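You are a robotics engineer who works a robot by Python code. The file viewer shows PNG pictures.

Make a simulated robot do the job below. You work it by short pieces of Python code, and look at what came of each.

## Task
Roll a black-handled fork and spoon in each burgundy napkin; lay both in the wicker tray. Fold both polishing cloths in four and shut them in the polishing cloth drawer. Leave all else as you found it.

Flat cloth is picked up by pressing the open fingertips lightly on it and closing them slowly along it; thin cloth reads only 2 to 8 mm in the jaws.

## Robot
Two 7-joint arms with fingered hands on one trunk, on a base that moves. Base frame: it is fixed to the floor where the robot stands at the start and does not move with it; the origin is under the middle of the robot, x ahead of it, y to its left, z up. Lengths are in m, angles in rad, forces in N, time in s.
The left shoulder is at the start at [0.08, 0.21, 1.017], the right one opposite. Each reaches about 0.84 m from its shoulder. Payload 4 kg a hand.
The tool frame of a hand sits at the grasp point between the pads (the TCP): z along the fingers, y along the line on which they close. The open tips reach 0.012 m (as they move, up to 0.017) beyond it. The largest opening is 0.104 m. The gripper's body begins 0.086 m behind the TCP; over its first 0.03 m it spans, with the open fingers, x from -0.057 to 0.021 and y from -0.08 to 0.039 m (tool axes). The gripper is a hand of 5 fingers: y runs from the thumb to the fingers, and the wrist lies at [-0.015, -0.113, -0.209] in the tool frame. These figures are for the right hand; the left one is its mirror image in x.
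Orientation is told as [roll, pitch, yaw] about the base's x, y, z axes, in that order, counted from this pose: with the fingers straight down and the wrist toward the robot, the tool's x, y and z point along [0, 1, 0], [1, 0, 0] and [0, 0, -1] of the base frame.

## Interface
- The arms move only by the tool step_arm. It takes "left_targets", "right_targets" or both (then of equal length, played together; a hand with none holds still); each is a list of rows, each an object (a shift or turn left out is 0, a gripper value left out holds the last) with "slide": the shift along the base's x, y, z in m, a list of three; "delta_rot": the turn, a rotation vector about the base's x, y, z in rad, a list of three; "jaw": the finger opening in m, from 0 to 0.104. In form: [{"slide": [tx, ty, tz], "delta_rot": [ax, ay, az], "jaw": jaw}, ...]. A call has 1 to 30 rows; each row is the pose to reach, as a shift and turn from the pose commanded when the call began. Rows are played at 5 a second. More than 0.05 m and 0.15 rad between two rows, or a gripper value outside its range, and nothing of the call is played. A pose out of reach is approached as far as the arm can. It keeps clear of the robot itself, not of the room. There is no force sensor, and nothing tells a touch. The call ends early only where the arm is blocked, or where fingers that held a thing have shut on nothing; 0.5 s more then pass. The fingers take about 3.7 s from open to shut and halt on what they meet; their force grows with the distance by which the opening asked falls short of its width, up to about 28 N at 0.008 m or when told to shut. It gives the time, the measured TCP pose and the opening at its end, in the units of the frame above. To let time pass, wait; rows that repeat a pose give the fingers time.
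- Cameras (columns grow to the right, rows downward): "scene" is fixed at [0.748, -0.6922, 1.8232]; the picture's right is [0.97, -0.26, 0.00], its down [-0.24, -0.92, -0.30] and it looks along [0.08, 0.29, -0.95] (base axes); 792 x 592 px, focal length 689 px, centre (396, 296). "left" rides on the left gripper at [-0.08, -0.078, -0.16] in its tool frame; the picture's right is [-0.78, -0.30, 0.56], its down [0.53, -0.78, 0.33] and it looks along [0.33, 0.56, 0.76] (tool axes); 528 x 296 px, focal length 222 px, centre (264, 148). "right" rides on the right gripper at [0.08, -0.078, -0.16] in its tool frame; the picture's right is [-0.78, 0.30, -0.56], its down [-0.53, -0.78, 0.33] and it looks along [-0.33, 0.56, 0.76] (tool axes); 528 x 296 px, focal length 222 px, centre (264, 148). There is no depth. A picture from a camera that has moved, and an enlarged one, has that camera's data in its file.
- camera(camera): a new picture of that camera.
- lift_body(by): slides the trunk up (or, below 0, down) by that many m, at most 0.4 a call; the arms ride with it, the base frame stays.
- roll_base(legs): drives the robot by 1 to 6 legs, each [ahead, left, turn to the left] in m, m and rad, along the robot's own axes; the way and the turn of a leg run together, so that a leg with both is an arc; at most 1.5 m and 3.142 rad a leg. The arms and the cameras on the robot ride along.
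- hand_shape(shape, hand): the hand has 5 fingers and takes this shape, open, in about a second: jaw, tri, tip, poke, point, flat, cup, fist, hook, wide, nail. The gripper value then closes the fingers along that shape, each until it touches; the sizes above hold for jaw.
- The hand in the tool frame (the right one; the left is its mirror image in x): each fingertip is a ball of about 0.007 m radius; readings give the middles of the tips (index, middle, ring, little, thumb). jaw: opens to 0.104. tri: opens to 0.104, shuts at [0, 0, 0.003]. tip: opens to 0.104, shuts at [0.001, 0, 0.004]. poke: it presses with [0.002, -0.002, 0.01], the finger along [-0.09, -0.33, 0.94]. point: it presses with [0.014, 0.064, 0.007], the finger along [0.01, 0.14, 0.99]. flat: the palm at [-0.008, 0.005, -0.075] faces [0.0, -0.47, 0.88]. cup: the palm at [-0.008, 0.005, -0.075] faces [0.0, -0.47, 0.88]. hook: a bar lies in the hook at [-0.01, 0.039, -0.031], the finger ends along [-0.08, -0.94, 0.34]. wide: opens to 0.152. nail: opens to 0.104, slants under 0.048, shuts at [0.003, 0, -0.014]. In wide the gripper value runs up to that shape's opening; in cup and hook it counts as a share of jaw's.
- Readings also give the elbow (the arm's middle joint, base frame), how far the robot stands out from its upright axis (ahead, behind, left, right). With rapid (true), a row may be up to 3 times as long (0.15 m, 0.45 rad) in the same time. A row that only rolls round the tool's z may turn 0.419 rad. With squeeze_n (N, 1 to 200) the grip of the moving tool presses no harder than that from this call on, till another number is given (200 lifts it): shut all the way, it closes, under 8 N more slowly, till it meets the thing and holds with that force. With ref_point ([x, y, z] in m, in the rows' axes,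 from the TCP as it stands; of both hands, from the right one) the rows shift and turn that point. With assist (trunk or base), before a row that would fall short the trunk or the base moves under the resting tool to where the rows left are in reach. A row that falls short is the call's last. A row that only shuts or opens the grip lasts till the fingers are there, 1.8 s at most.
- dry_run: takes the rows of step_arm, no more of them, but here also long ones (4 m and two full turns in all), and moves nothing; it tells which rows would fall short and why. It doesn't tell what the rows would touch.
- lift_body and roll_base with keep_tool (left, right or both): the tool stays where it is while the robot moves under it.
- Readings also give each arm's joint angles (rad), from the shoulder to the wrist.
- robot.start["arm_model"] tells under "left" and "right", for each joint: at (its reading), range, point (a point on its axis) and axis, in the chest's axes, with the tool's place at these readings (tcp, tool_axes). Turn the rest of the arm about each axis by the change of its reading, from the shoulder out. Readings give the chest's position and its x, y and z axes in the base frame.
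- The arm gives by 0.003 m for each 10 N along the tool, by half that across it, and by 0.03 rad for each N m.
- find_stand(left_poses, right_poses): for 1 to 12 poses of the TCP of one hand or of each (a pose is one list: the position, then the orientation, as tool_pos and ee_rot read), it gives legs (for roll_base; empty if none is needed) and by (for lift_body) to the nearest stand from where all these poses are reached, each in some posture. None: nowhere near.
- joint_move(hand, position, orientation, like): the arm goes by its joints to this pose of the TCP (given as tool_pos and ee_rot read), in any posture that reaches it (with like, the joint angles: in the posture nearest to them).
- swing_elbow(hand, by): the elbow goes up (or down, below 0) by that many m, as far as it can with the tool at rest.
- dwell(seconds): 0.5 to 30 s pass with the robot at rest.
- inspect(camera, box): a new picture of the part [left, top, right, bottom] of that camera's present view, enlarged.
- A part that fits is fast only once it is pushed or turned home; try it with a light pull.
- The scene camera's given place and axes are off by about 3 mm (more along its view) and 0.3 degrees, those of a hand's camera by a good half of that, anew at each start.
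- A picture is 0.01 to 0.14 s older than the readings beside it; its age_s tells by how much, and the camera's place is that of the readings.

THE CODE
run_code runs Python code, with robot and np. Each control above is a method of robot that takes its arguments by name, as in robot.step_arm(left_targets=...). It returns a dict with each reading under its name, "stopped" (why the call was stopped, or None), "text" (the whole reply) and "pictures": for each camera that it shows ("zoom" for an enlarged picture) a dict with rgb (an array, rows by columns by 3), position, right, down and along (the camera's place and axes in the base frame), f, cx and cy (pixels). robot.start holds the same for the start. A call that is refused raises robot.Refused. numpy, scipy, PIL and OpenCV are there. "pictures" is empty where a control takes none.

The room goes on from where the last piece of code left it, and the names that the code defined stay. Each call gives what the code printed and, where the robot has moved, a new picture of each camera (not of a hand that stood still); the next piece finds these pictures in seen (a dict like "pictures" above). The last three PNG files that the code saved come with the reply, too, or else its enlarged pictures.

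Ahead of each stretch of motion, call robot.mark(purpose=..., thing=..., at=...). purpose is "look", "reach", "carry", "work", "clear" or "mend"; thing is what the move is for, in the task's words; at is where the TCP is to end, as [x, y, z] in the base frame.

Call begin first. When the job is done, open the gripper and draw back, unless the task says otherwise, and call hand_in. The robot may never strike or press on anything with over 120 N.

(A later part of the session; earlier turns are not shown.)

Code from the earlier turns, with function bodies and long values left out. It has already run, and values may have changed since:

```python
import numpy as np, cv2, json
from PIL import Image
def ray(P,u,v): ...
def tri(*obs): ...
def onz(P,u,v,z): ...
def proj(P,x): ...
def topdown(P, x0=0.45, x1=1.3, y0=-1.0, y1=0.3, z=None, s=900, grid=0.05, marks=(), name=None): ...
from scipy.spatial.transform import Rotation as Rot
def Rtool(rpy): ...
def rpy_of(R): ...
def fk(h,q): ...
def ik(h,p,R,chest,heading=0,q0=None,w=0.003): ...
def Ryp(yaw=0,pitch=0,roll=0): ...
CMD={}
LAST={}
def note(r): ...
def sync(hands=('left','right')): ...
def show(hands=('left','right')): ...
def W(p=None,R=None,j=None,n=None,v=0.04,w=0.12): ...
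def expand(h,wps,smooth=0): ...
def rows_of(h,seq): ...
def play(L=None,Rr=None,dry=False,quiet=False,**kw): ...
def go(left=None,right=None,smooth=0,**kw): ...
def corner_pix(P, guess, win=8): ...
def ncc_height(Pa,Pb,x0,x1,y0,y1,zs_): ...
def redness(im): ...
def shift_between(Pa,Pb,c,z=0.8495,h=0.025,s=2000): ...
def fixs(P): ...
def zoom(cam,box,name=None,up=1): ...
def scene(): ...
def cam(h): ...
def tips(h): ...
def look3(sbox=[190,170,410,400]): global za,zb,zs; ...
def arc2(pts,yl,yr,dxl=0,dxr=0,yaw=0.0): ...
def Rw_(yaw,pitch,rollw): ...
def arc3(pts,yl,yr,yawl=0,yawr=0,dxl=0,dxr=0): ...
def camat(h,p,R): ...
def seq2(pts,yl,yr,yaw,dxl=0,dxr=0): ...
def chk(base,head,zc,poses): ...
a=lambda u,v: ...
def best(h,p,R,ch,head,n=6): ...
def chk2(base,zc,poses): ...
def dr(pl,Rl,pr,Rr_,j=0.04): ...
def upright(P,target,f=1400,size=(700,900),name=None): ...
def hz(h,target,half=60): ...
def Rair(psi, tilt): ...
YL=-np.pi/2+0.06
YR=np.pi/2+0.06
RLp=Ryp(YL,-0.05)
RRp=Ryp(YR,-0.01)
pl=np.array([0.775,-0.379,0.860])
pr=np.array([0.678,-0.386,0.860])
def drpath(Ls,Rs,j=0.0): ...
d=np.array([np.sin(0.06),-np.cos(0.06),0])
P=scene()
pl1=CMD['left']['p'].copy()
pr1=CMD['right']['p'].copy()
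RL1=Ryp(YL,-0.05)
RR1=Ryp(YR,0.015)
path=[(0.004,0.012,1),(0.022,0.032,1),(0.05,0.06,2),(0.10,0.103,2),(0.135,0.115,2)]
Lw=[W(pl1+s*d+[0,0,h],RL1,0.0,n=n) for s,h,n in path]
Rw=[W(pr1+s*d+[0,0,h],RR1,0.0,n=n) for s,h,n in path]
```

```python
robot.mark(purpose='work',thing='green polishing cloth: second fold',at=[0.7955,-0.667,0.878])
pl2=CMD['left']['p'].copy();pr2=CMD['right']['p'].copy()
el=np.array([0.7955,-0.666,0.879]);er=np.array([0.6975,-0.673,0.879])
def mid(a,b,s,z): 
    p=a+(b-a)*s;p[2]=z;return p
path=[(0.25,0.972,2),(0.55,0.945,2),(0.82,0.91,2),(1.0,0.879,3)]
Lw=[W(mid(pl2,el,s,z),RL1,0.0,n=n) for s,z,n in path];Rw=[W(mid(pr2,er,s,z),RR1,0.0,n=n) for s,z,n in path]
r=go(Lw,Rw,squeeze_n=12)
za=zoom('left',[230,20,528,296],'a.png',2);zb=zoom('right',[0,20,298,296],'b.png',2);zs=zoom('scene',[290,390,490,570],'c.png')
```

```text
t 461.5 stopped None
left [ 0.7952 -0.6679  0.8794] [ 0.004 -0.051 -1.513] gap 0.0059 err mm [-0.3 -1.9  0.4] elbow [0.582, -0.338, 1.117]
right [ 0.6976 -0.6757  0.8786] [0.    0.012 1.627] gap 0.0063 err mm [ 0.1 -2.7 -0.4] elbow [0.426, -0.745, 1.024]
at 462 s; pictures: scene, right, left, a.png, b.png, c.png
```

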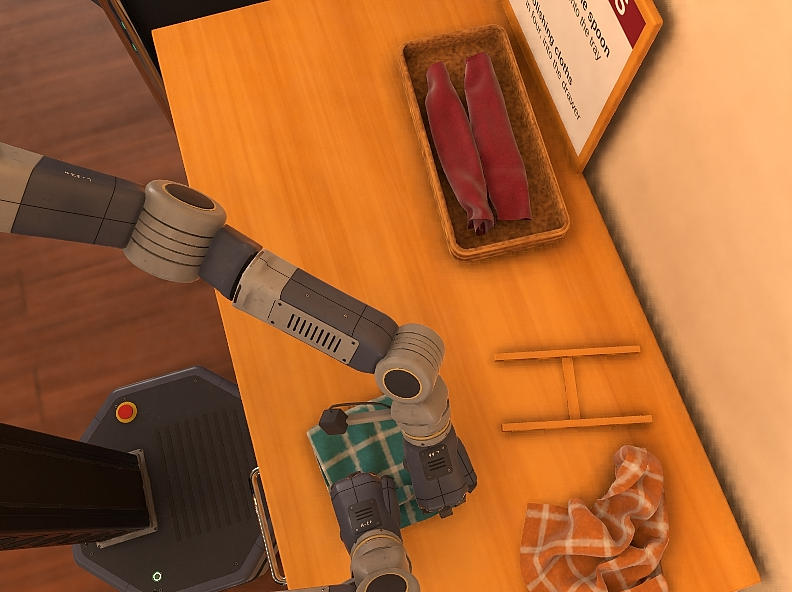

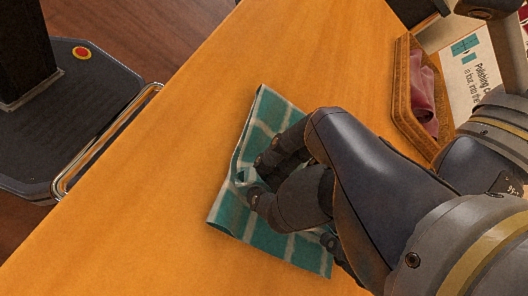

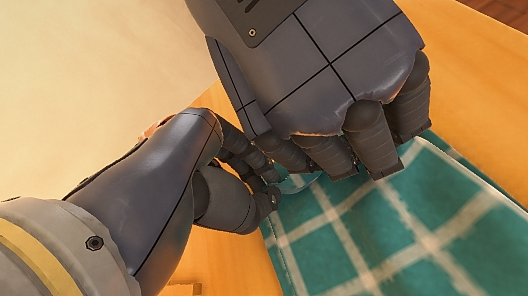

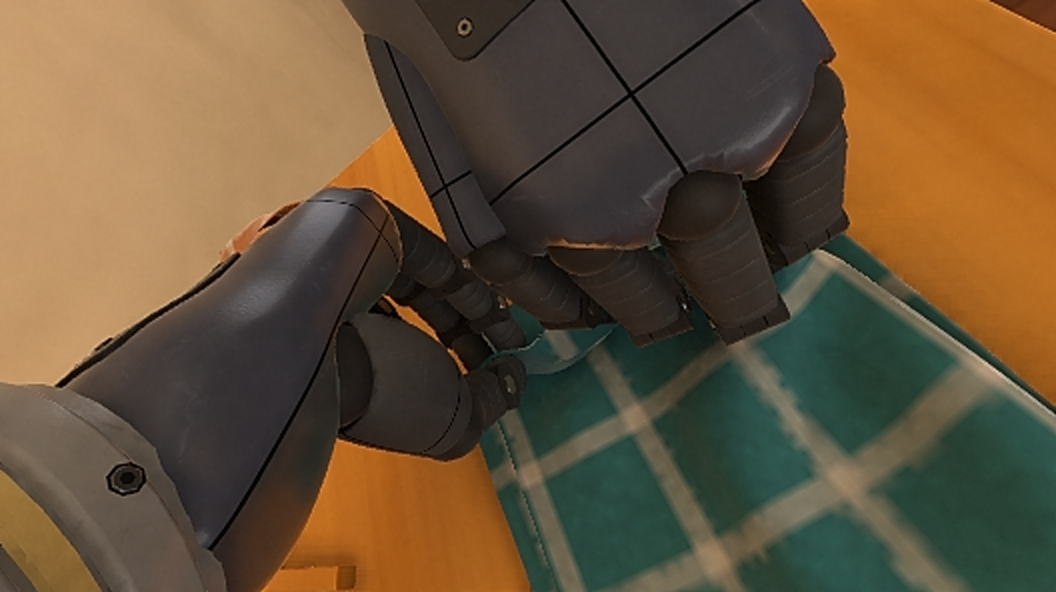

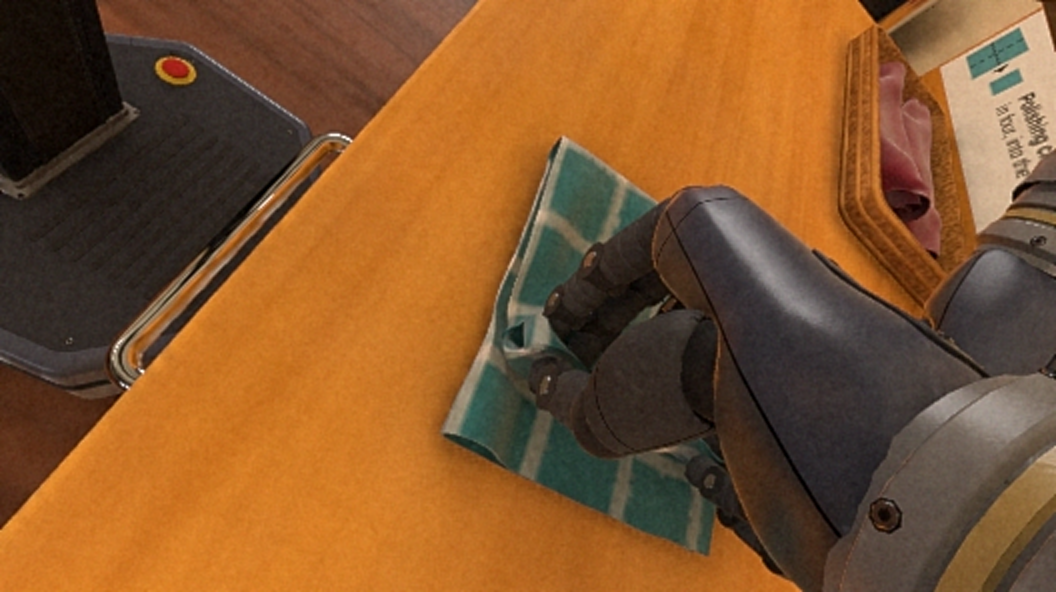

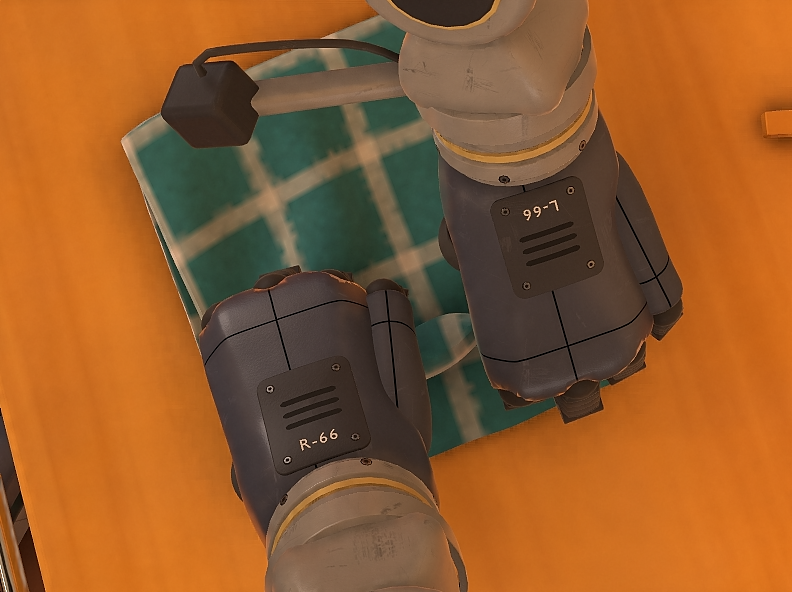

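```python
print('spine near',tri((zs,122,138),(zb,560/2,137/2)), onz(zs,122,138,0.86), 'spine far',onz(zs,372,17,0.857))
print('right near',onz(zb,444/2,433/2,0.856),'right far',onz(zb,710/2,555/2,0.852))
print('stripes',onz(zs,268,198,0.862),onz(zs,370,152,0.862),onz(zs,410,262,0.862))
topdown(zb,0.6,0.9,-0.8,-0.45,0.855,2400,name='b.png');topdown(zs,0.6,0.9,-0.8,-0.45,0.86,2400,name='c.png')
```

```text
spine near (array([ 0.6566, -0.5548,  0.8643]), [0.0013, 0.0013]) [ 0.65741596 -0.55455019  0.86      ] spine far [ 0.77154635 -0.53151553  0.857     ]
right near [ 0.67718864 -0.71412613  0.856     ] right far [ 0.8306879  -0.70111652  0.852     ]
stripes [ 0.71087375 -0.59430798  0.862     ] [ 0.7565139  -0.58688334  0.862     ] [ 0.76131758 -0.63430503  0.862     ]
at 462 s; pictures: b.png, c.png
```

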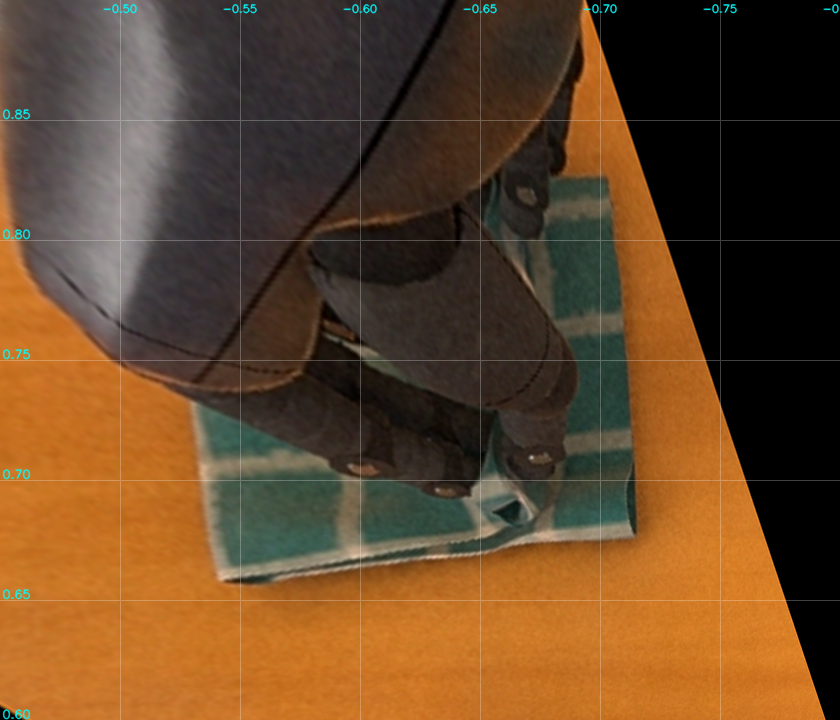

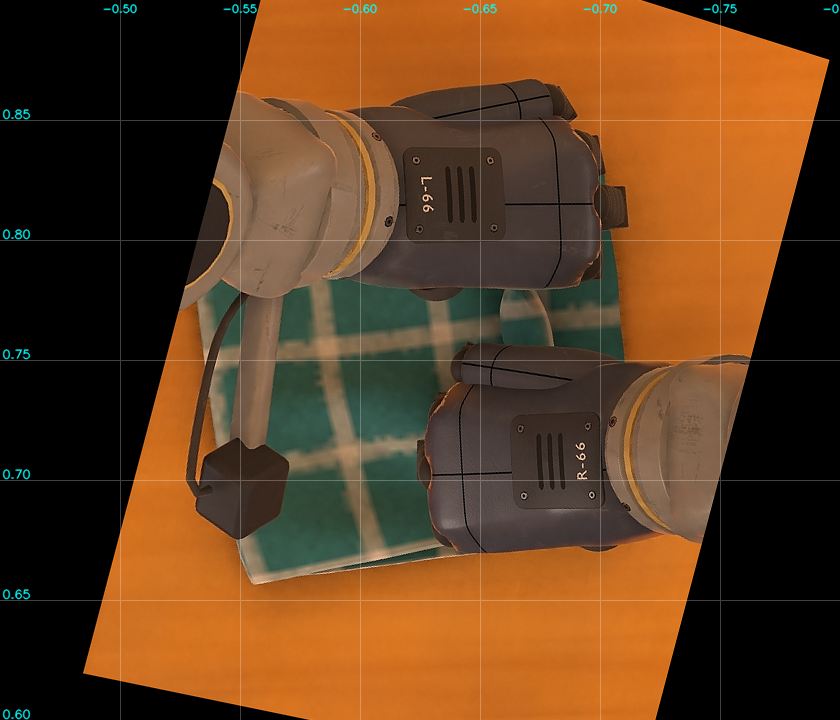

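```python
robot.mark(purpose='clear',thing='green polishing cloth',at=[0.80,-0.70,0.95])
Lw=[W(el+0.004*d+[0,0,-0.004],RL1,0.022,n=4),W(el+0.05*d+[0,0,-0.006],RL1,0.022,n=5),W(el+0.06*d+[0.003,0,0.02],RL1,0.03,n=2),W((0.83,-0.70,0.97),Ryp(-1.2,-0.03),0.04,n=4)]
Rw=[W(er+0.004*d+[0,0,0.0],RR1,0.022,n=4),W(er+0.05*d+[0,0,-0.001],RR1,0.022,n=5),W(er+0.06*d+[-0.003,0,0.02],RR1,0.03,n=2),W((0.68,-0.80,0.97),Ryp(1.2,0),0.04,n=4)]
print(drpath([(w['p'],w['R']) for w in Lw],[(w['p'],w['R']) for w in Rw],0.03))
r=go(Lw,Rw,squeeze_n=12)
za=zoom('left',[230,20,528,296],'a.png',2);zb=zoom('right',[0,0,298,276],'b.png',2);zs=zoom('scene',[290,390,490,570],'c.png')
```

```text
every row is in reach
left fingertips at the last pose, as now bent (base frame): [[0.828, -0.713, 0.968], [0.843, -0.706, 0.968], [0.857, -0.696, 0.97], [0.872, -0.692, 0.983], [0.827, -0.698, 0.969]]
right fingertips at the last pose, as now bent (base frame): [[0.678, -0.791, 0.966], [0.693, -0.799, 0.967], [0.707, -0.808, 0.97], [0.722, -0.812, 0.982], [0.677, -0.809, 0.969]]
t 465.0 stopped None
left [ 0.8298 -0.7022  0.9701] [ 0.002 -0.03  -1.197] gap 0.0401 err mm [-0.2 -2.2  0.1] elbow [0.609, -0.35, 1.156]
right [ 0.6789 -0.802   0.97  ] [ 0.005 -0.002  1.199] gap 0.0391 err mm [-1.1 -2.   0. ] elbow [0.421, -0.786, 1.031]
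at 465 s; pictures: scene, right, left, a.png, b.png, c.png
```

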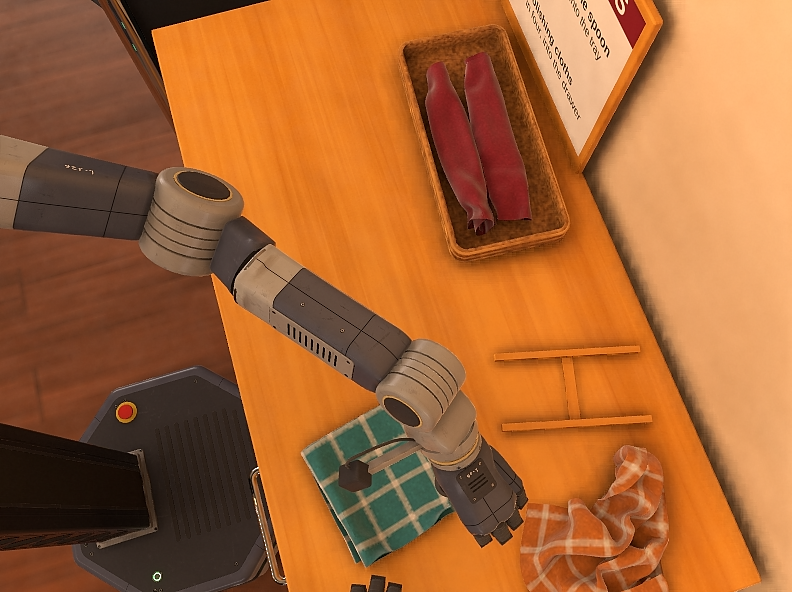

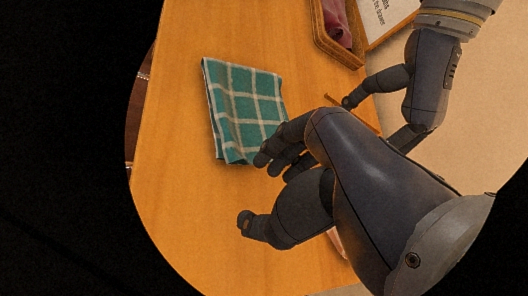

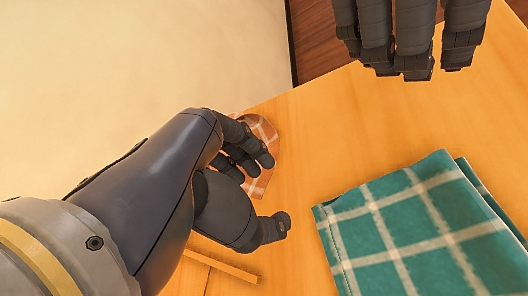

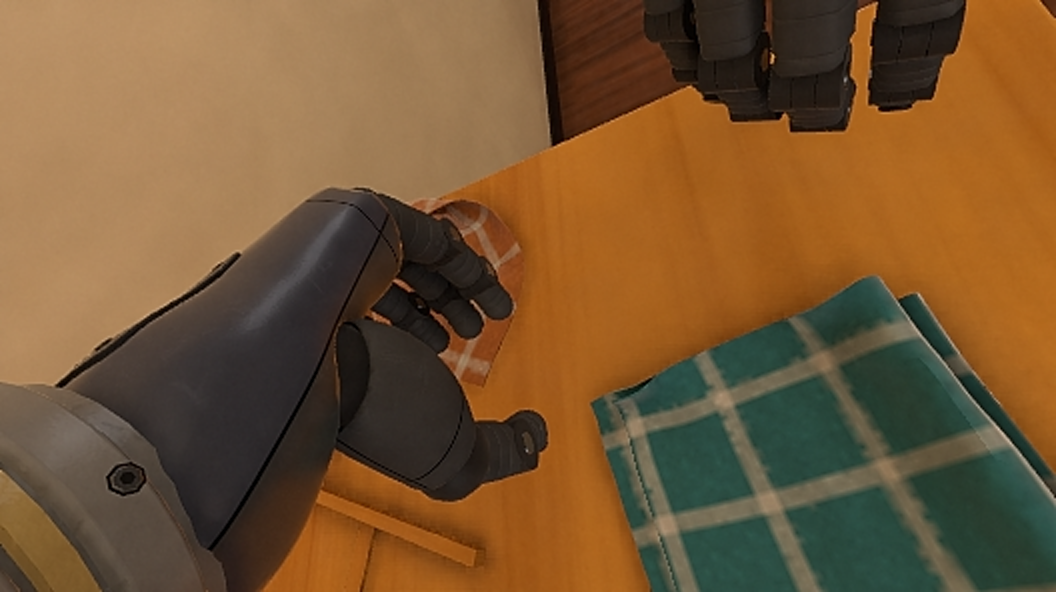

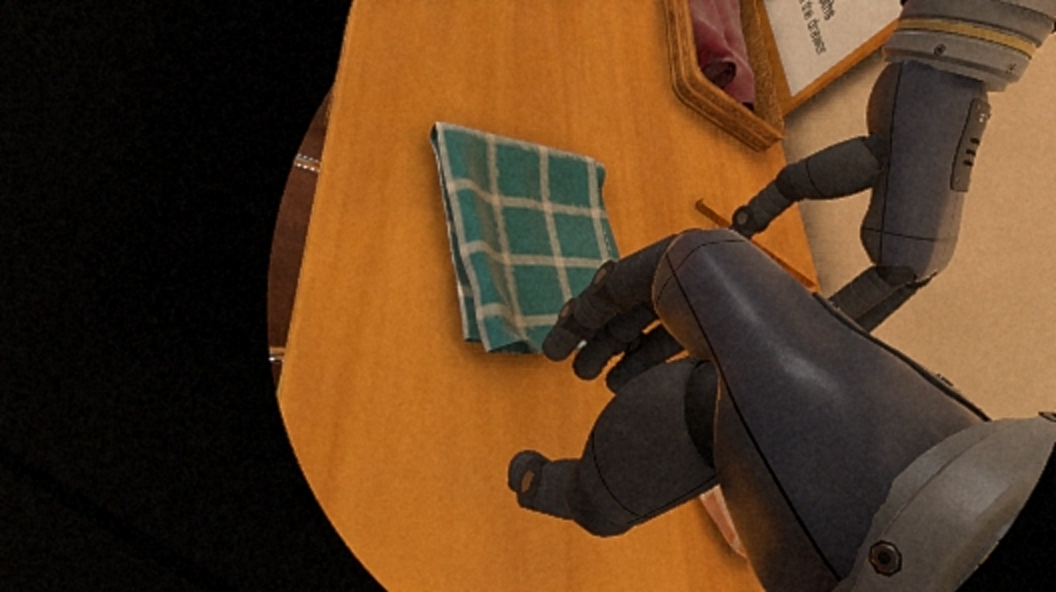

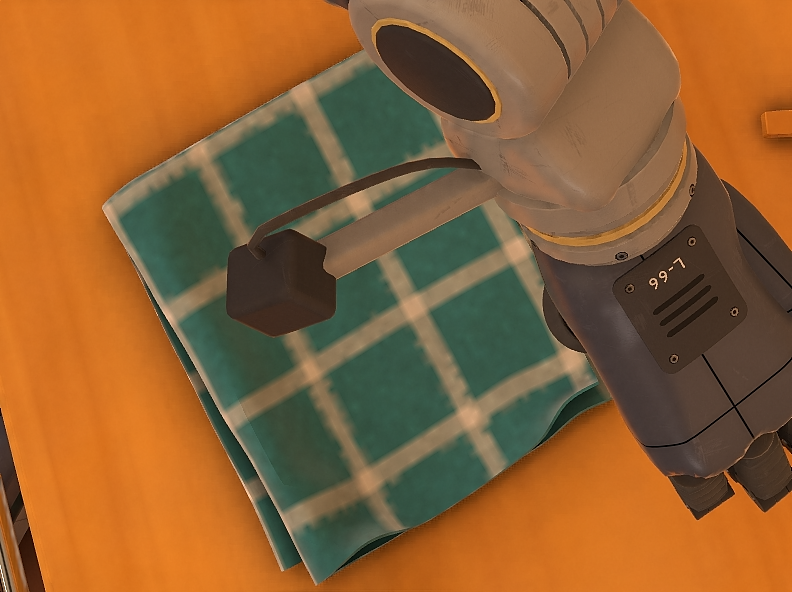

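```python
zs=zoom('scene',[500,440,700,592],'c.png')
topdown(zs,0.85,1.17,-0.93,-0.63,0.852,2600,name='td.png')
print(LAST['text'][:1500])
```

```text
time: 465.0
left_tool_pos: [0.8298, -0.7022, 0.9701]
left_ee_rot: [0.002, -0.03, -1.197]
left_finger_gap: 0.0401
left_shape: jaw
left_fingertips: [[-0.0064, 0.0266, 0.0036], [0.0111, 0.0269, 0.0036], [0.0277, 0.0271, 0.0007], [0.0427, 0.0286, -0.0116], [0.0013, -0.0277, 0.0036]]
left_joint angles: [-0.354, 1.044, -0.848, 0.75, 0.965, -0.96, -0.428]
left_elbow: [0.609, -0.35, 1.156]
right_tool_pos: [0.6789, -0.802, 0.97]
right_ee_rot: [0.005, -0.002, 1.199]
right_finger_gap: 0.0391
right_shape: jaw
right_fingertips: [[0.0063, 0.027, 0.0038], [-0.0112, 0.0266, 0.0035], [-0.0281, 0.0275, 0.0], [-0.0424, 0.0299, -0.0122], [-0.0016, -0.0278, 0.0033]]
right_joint angles: [1.056, 0.36, -0.449, 1.703, 0.892, -2.014, -1.389]
right_elbow: [0.421, -0.786, 1.031]
left joints allow a turn about the tool's z of: [0.524, -1.745]
right joints allow a turn about the tool's z of: [2.618, -2.443]
trunk travel left (down, up): [-0.693, 0.147]
robot x, y, heading: [0.2987, -0.5013, 0.04]
stands out: [0.6, 0.27, 0.29, 0.48]
chest position: [0.2959, -0.5015, 1.318]
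chest axes: [[0.9992, 0.0411, -0.0022], [-0.0411, 0.9992, 0.0014], [0.0023, -0.0013, 1.0]]
at 465 s; pictures: c.png, td.png
```

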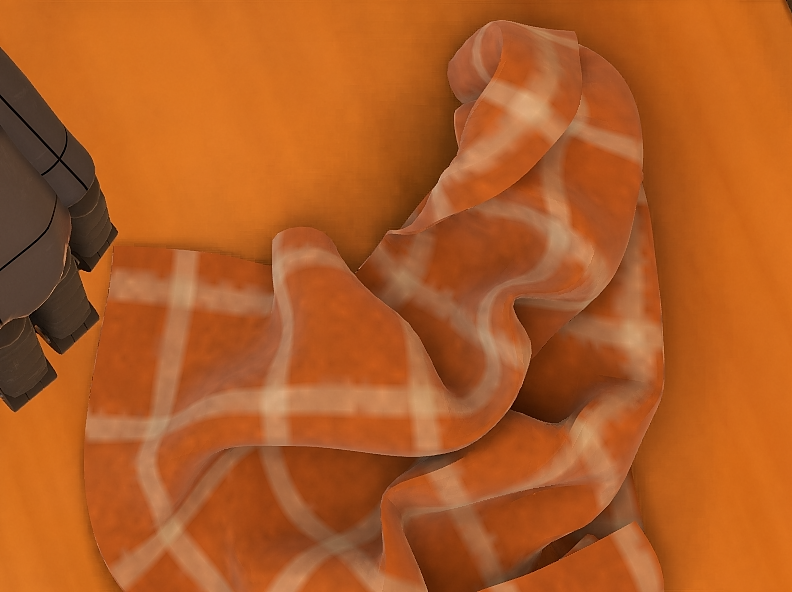

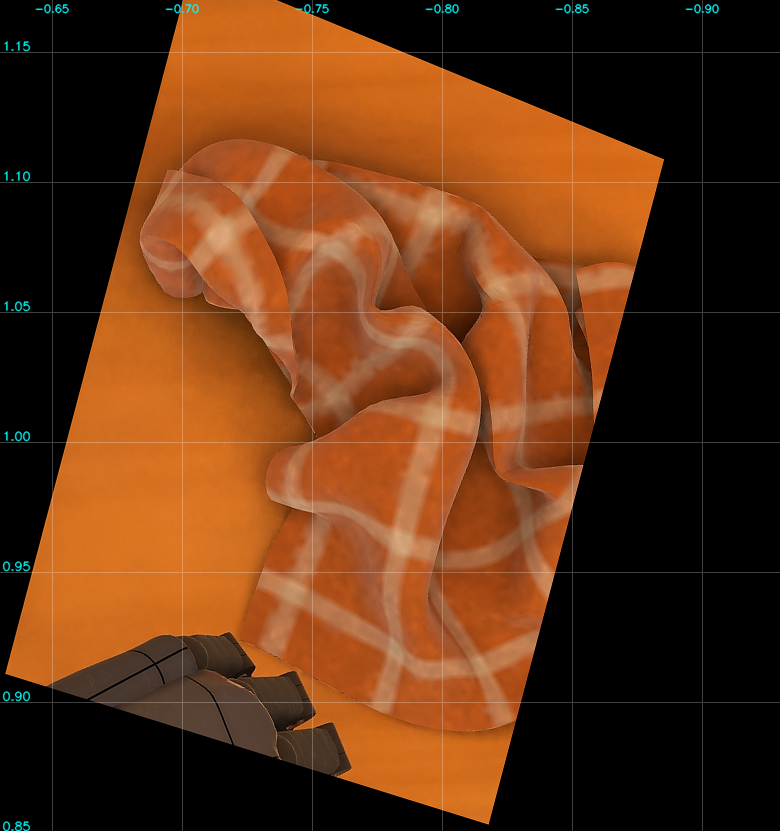

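```python
print(onz(zs,112,243,0.852),onz(zs,97,350,0.852),onz(zs,86,430,0.852),onz(zs,185,251,0.852))
for base in ((0.335,-0.60,0.0),(0.33,-0.56,-0.15),(0.36,-0.56,0.0)):
    print(base)
    chk2(base,1.318,[('left','pinch',(0.925,-0.755,0.86),Ryp(-0.41,-0.025)),('left','mid',(0.92,-0.77,1.1),Ryp(-0.5,-0.3)),('left','top',(0.88,-0.74,1.32),Ryp(-0.5,-0.65)),('left','hang',(0.80,-0.52,1.33),Ryp(-0.5,-0.68))])
```

```text
[ 0.92386436 -0.72092061  0.852     ] [ 0.90799661 -0.75306104  0.852     ] [ 0.89643648 -0.77663797  0.852     ] [ 0.94748205 -0.72989397  0.852     ]
(0.335, -0.6, 0.0)
left  pinch      [ 0.925 -0.755  0.86 ] err 0.0000 margin 0.49 [-0.35  1.07 -1.5   0.52  0.72 -0.65  0.85] elb [ 0.67 -0.46  1.17]
left  mid        [ 0.92 -0.77  1.1 ] err 0.0000 margin 0.93 [-0.12  1.13 -1.11  1.23  0.38 -1.08  0.76] elb [ 0.68 -0.4   1.18]
left  top        [ 0.88 -0.74  1.32] err 0.0000 margin 0.70 [-0.01  1.37 -0.98  1.63  0.35 -1.31  0.83] elb [ 0.71 -0.38  1.25]
left  hang       [ 0.8  -0.52  1.33] err 0.0000 margin 0.33 [ 0.71  1.22 -0.77  2.24  0.84 -1.39  0.6 ] elb [ 0.61 -0.2   1.2 ]
(0.33, -0.56, -0.15)
left  pinch      [ 0.925 -0.755  0.86 ] err 0.0000 margin 0.52 [-0.25  1.07 -1.5   0.56  0.65 -0.69  0.96] elb [ 0.69 -0.45  1.17]
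left  mid        [ 0.92 -0.77  1.1 ] err 0.0000 margin 0.92 [ 0.    1.24 -1.29  1.24  0.43 -1.09  0.95] elb [ 0.72 -0.38  1.21]
left  top        [ 0.88 -0.74  1.32] err 0.0000 margin 0.67 [ 0.11  1.49 -1.12  1.64  0.39 -1.33  1.  ] elb [ 0.74 -0.36  1.29]
left  hang       [ 0.8  -0.52  1.33] err 0.0000 margin 0.26 [ 0.84  1.34 -0.85  2.3   0.81 -1.42  0.8 ] elb [ 0.65 -0.17  1.24]
(0.36, -0.56, 0.0)
left  pinch      [ 0.925 -0.755  0.86 ] err 0.0000 margin 0.43 [-0.48  1.08 -1.49  0.46  0.7  -0.67  0.93] elb [ 0.68 -0.45  1.18]
left  mid        [ 0.92 -0.77  1.1 ] err 0.0000 margin 0.91 [-0.2   1.25 -1.28  1.19  0.43 -1.08  0.95] elb [ 0.72 -0.38  1.22]
left  top        [ 0.88 -0.74  1.32] err 0.0000 margin 0.66 [-0.08  1.51 -1.14  1.6   0.38 -1.33  1.02] elb [ 0.74 -0.35  1.29]
left  hang       [ 0.8  -0.52  1.33] err 0.0000 margin 0.27 [ 0.65  1.39 -0.89  2.29  0.77 -1.42  0.87] elb [ 0.66 -0.16  1.25]
at 465 s; pictures: none, as the robot has not moved
```

```python
C=np.array([0.924,-0.722,0]);yo=-0.46
n_=np.array([np.cos(yo),np.sin(yo),0]);e_=np.array([np.sin(yo),-np.cos(yo),0])
po=C+0.027*e_-0.010*n_+0.025*n_+[0,0.0015,0.8597];print(po)
robot.mark(purpose='reach',thing='orange polishing cloth: free corner',at=list(map(float,po)))
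r=note(robot.roll_base(legs=[[0.035,-0.095,-0.04]]));sync();CMD['left']['j']=0.04;CMD['right']['j']=0.04
print(r['robot x, y, heading'],r['stopped'])
Ro=Ryp(yo,-0.025)
r=go([W(po+[-0.005,0,0.04],Ro,0.036,n=6),W(po+[0,0,0.022],Ro,0.036,n=2)],None)
za=zoom('left',[230,20,528,296],'a.png',2);zs=zoom('scene',[470,440,670,592],'c.png')
print(tips('left'))
topdown(za,0.85,1.05,-0.87,-0.65,0.852,3000,marks=tips('left'),name='td.png')
```

```text
[ 0.92545419 -0.75135264  0.8597    ]
[0.3318, -0.5929, 0.004] None
t 469.3 stopped None
left [ 0.9252 -0.7517  0.8815] [-0.002 -0.024 -0.464] gap 0.0373 err mm [-0.3 -0.3 -0.2] elbow [0.632, -0.455, 1.13]
[[ 0.9447 -0.7682  0.8782]
 [ 0.9531 -0.7528  0.879 ]
 [ 0.961  -0.7384  0.8821]
 [ 0.9684 -0.7259  0.8943]
 [ 0.9017 -0.7393  0.8771]]
at 469 s; pictures: scene, right, left, a.png, c.png, td.png
```

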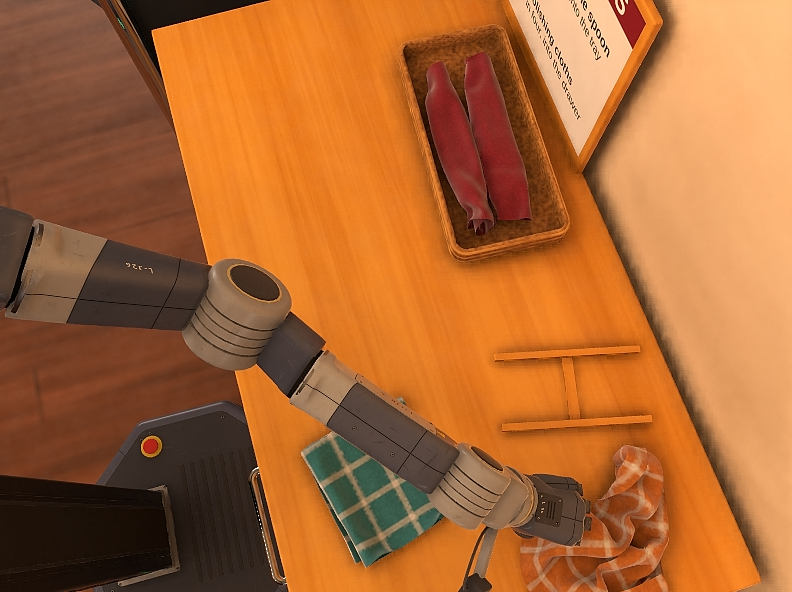

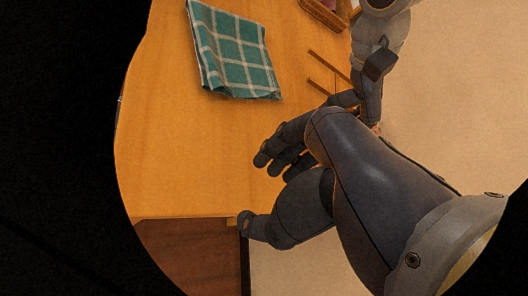

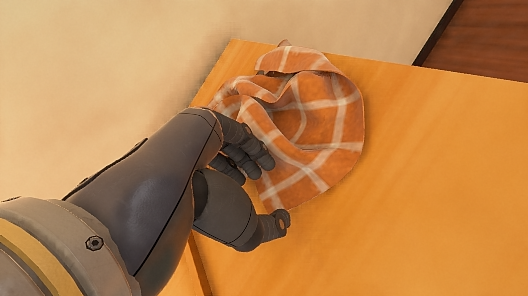

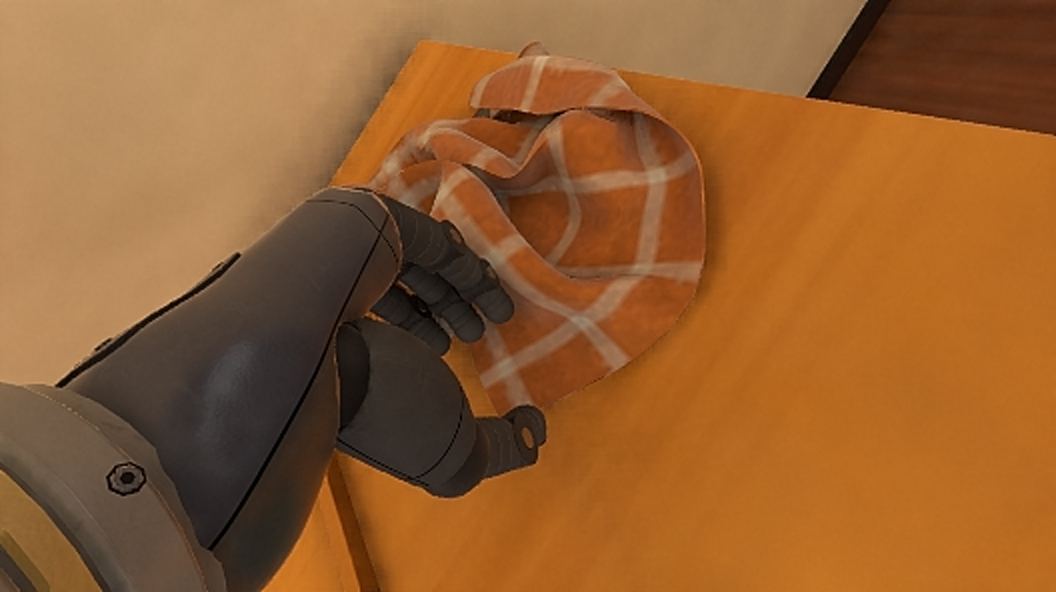

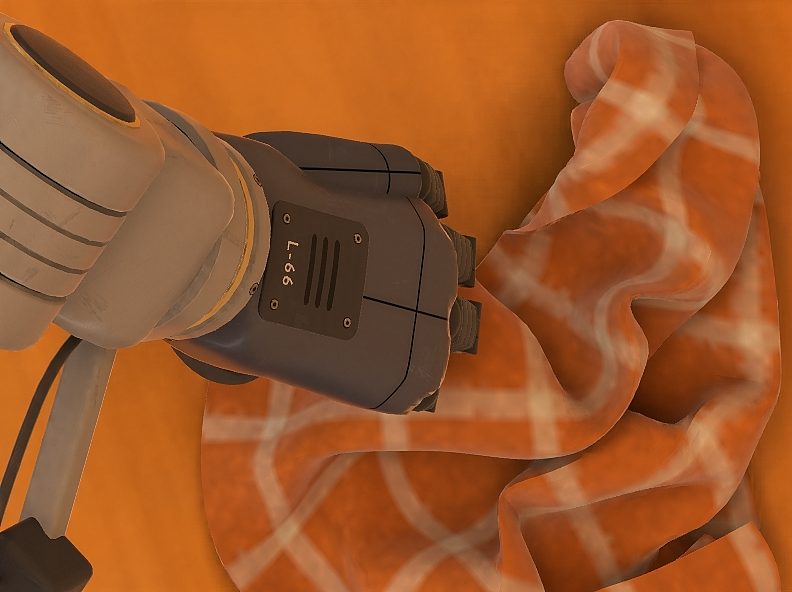

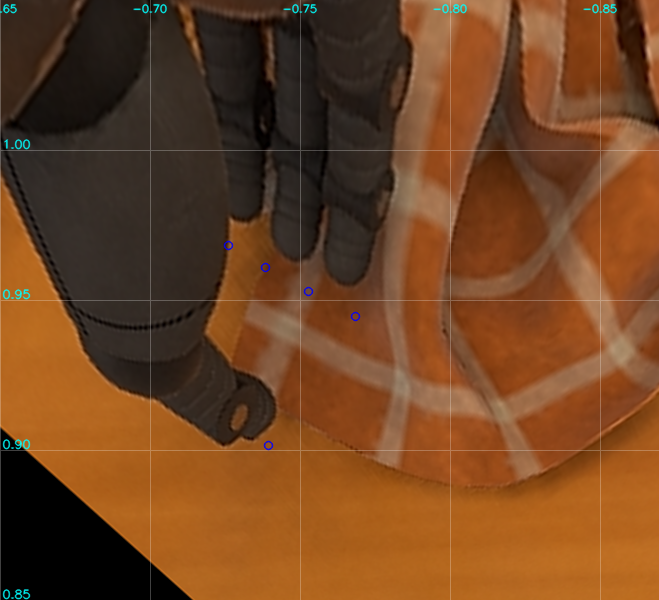

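```python
po2=po+0.002*e_+0.001*n_
r=go([W(po2+[0,0,0.006],Ro,0.036,n=2),W(po2,Ro,0.036,n=2),W(po2+0.007*n_,Ro,0.0,n=10),W(None,None,0.0,n=2)],None,squeeze_n=12)
za=zoom('left',[230,20,528,296],'a.png',2)
```

```text
t 474.2 stopped None
left [ 0.9315 -0.7575  0.8615] [-0.003 -0.026 -0.466] gap 0.0122 err mm [-0.2 -0.8  1.8] elbow [0.632, -0.474, 1.137]
at 474 s; pictures: scene, left, a.png
```

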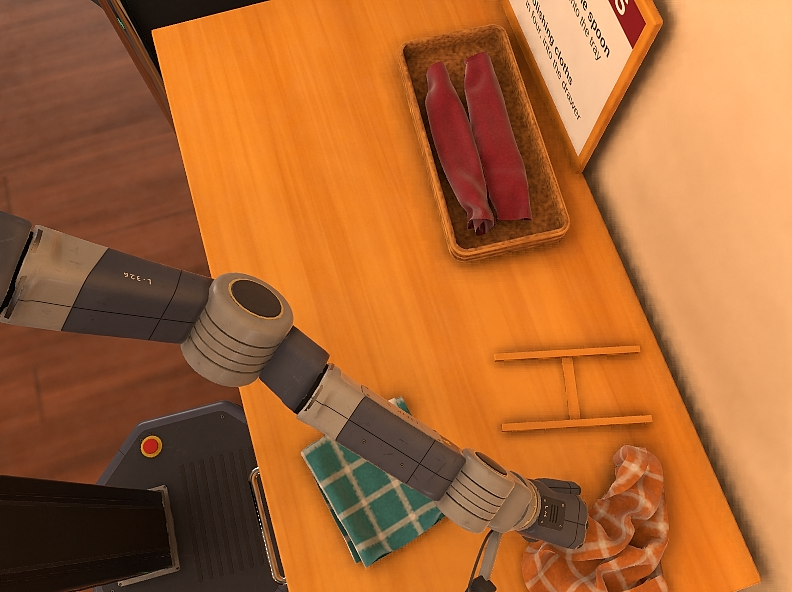

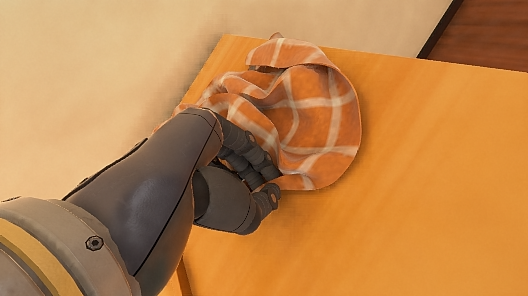

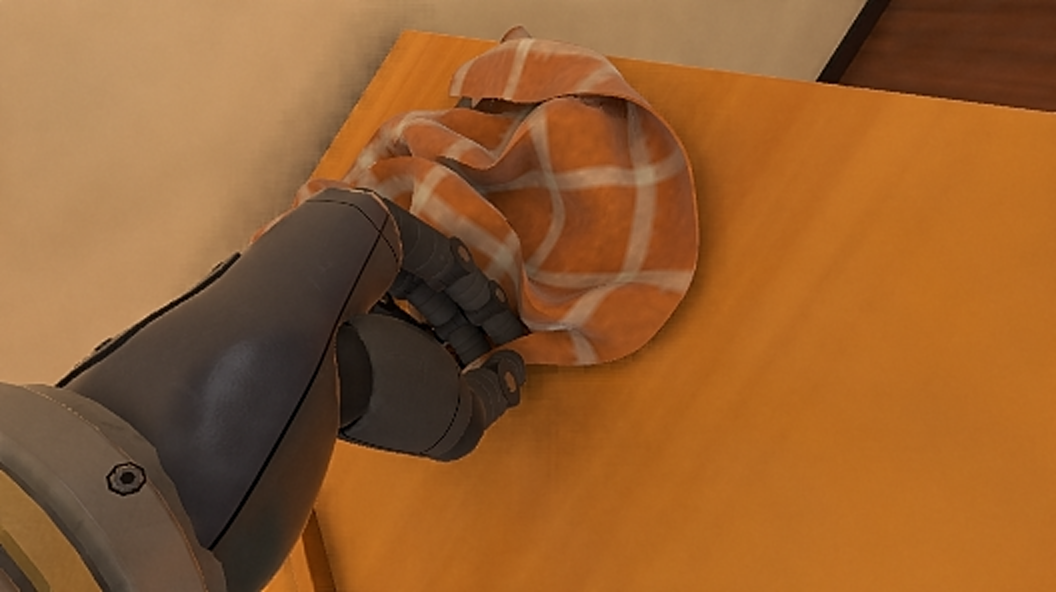

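```python
robot.mark(purpose='work',thing='orange polishing cloth: lift by its corner to spread it',at=[0.88,-0.75,1.335])
p0=CMD['left']['p'].copy()
r=go([W(p0+[0,0,0.012],Ro,0.0,n=2),W(p0+[0,-0.005,0.05],Ro,0.0,n=2),W((0.935,-0.78,1.0),Ryp(-0.46,-0.15),0.0,n=3),W((0.93,-0.785,1.15),Ryp(-0.46,-0.4),0.0,n=5),W((0.905,-0.775,1.30),Ryp(-0.46,-0.65),0.0,n=5),W((0.88,-0.75,1.335),Ryp(-0.46,-0.68),0.0,n=3)],None,squeeze_n=12)
PL=cam('left');PR=cam('right')
Image.fromarray(PL['rgb']).resize((1056,592),Image.BICUBIC).save('a.png')
```

```text
t 478.6 stopped None
left [ 0.8794 -0.7503  1.3352] [ 0.002 -0.675 -0.459] gap 0.0119 err mm [-0.6 -0.3  0.2] elbow [0.689, -0.425, 1.217]
at 480 s; pictures: scene, left, a.png
```

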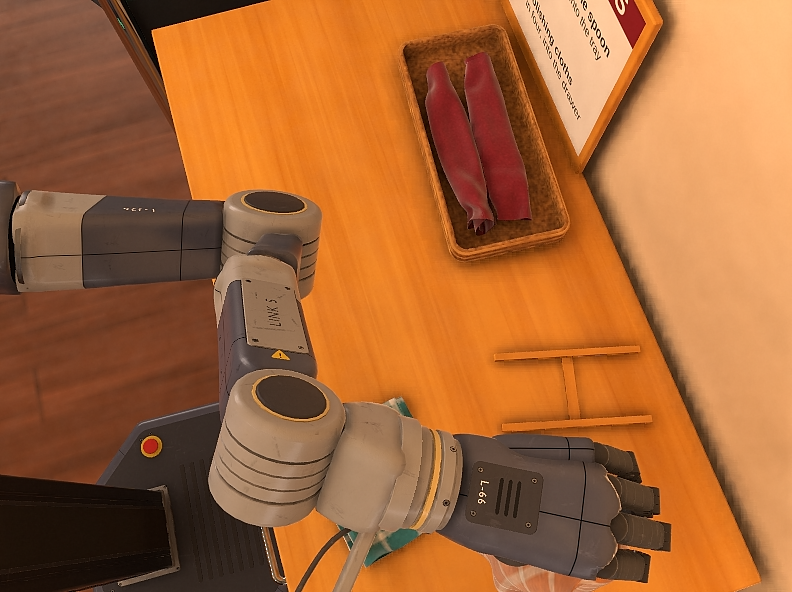

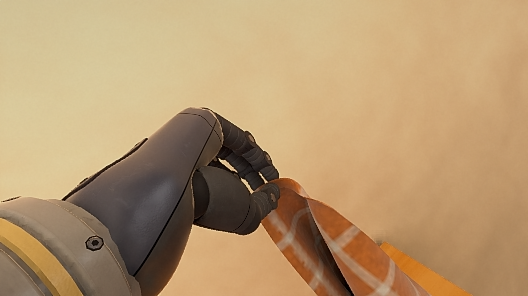

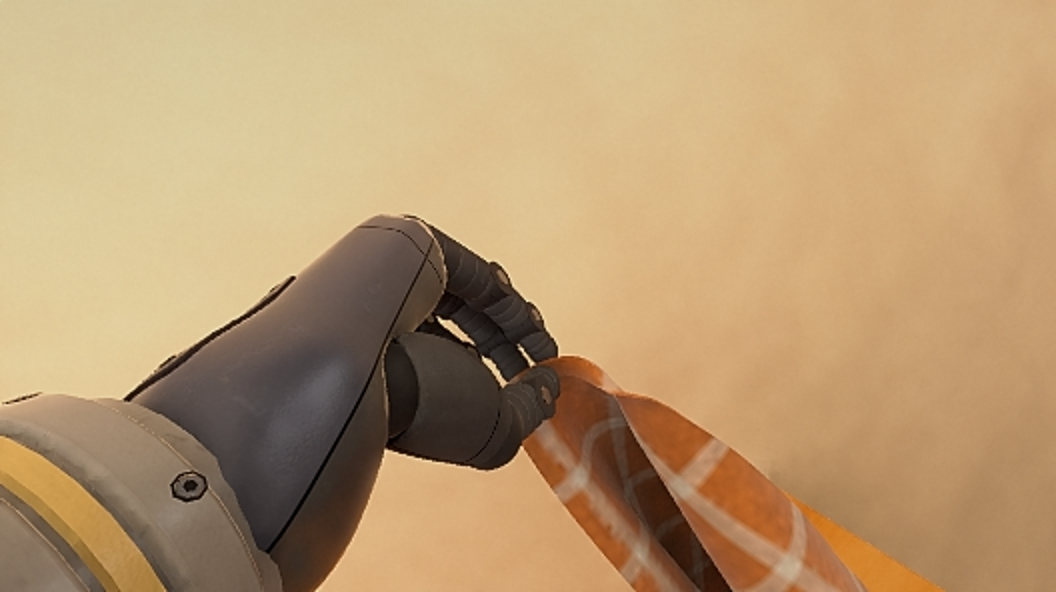

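```python
print(CMD['right']['p'],LAST['chest position'])
Lw=[W((0.83,-0.55,1.335),Ryp(-0.46,-0.68),0.0,n=14)]
Rw=[W((0.72,-0.92,1.03),Rot.from_rotvec(0.3*Rot.from_matrix(Rair(0,0)@CMD['right']['R'].T).as_rotvec()).as_matrix()@CMD['right']['R'],0.04,n=5),W((0.80,-0.79,1.05),Rair(0,0),0.04,n=12)]
go(Lw,Rw,dry=True)
print(np.linalg.norm(Rot.from_matrix(Rair(0,0)@CMD['right']['R'].T).as_rotvec()))
```

```text
[ 0.7046 -0.9113  0.9691] [0.3329, -0.5948, 1.3176]
every row is in reach
left fingertips at the last pose, as now bent (base frame): [[0.837, -0.56, 1.34], [0.844, -0.545, 1.34], [0.849, -0.529, 1.342], [0.85, -0.512, 1.351], [0.827, -0.55, 1.334]]
right fingertips at the last pose, as now bent (base frame): [[0.827, -0.786, 1.056], [0.827, -0.786, 1.039], [0.828, -0.79, 1.022], [0.83, -0.802, 1.007], [0.772, -0.787, 1.049]]
1.8716921581705914
at 484 s; pictures: scene
```

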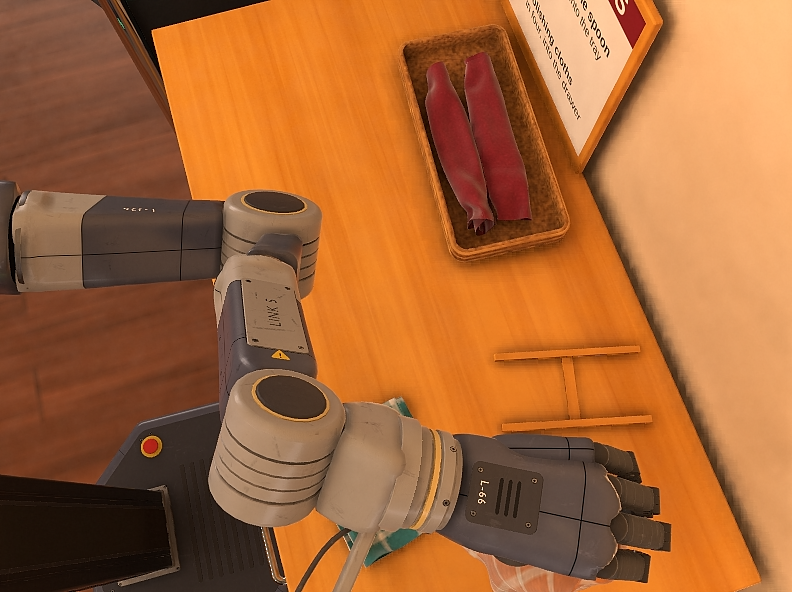

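```python
robot.mark(purpose='carry',thing='orange polishing cloth: to the clear part of the table',at=[0.80,-0.27,1.335])
r=go(Lw,Rw,squeeze_n=12)
r=note(robot.roll_base(legs=[[-0.03,0.28,0.0]]));sync();CMD['left']['j']=0.0;CMD['right']['j']=0.04
print(r['robot x, y, heading'],r['stopped']);show()
```

```text
t 489.4 stopped None
left [ 0.8301 -0.5495  1.3353] [ 0.002 -0.675 -0.457] gap 0.0119 err mm [0.1 0.5 0.3] elbow [0.652, -0.293, 1.166]
right [ 0.7997 -0.7891  1.0503] [1.567 0.005 0.003] gap 0.0391 err mm [-0.3  0.9  0.3] elbow [0.422, -0.853, 1.022]
[0.2975, -0.3087, 0.0] None
t 492.4 stopped None
left [ 0.801  -0.2667  1.3355] [-0.002 -0.681 -0.461] gap 0.0119 err mm [0. 0. 0.] elbow [0.623, -0.01, 1.164]
right [ 0.769  -0.5069  1.0499] [ 1.567  0.005 -0.002] gap 0.0391 err mm [0. 0. 0.] elbow [0.391, -0.569, 1.022]
at 493 s; pictures: scene, right, left
```

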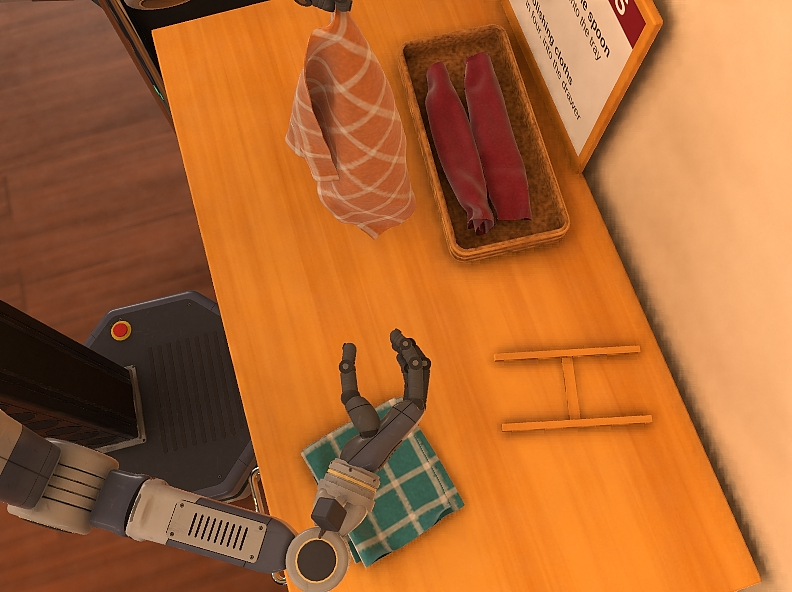

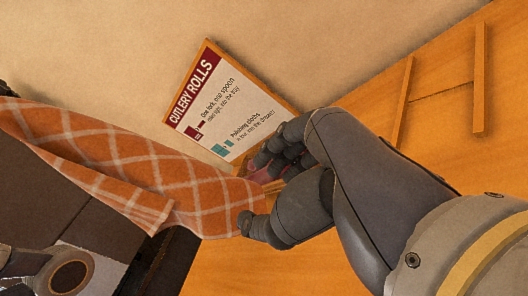

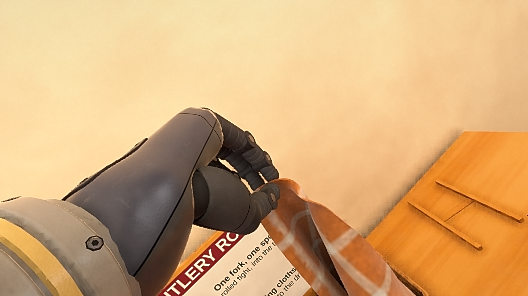

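```python
PR=cam('right');PL=cam('left')
pl=np.array(LAST['left_tool_pos'])
UR=upright(PR,pl+[0,0,-0.23],f=620,size=(700,900),name='b.png')
Image.fromarray(PL['rgb']).resize((1056,592),Image.BICUBIC).save('a.png')
S=scene();Image.fromarray(S['rgb']).save('s.png')
```

```text
at 498 s; pictures: b.png, a.png, s.png
```

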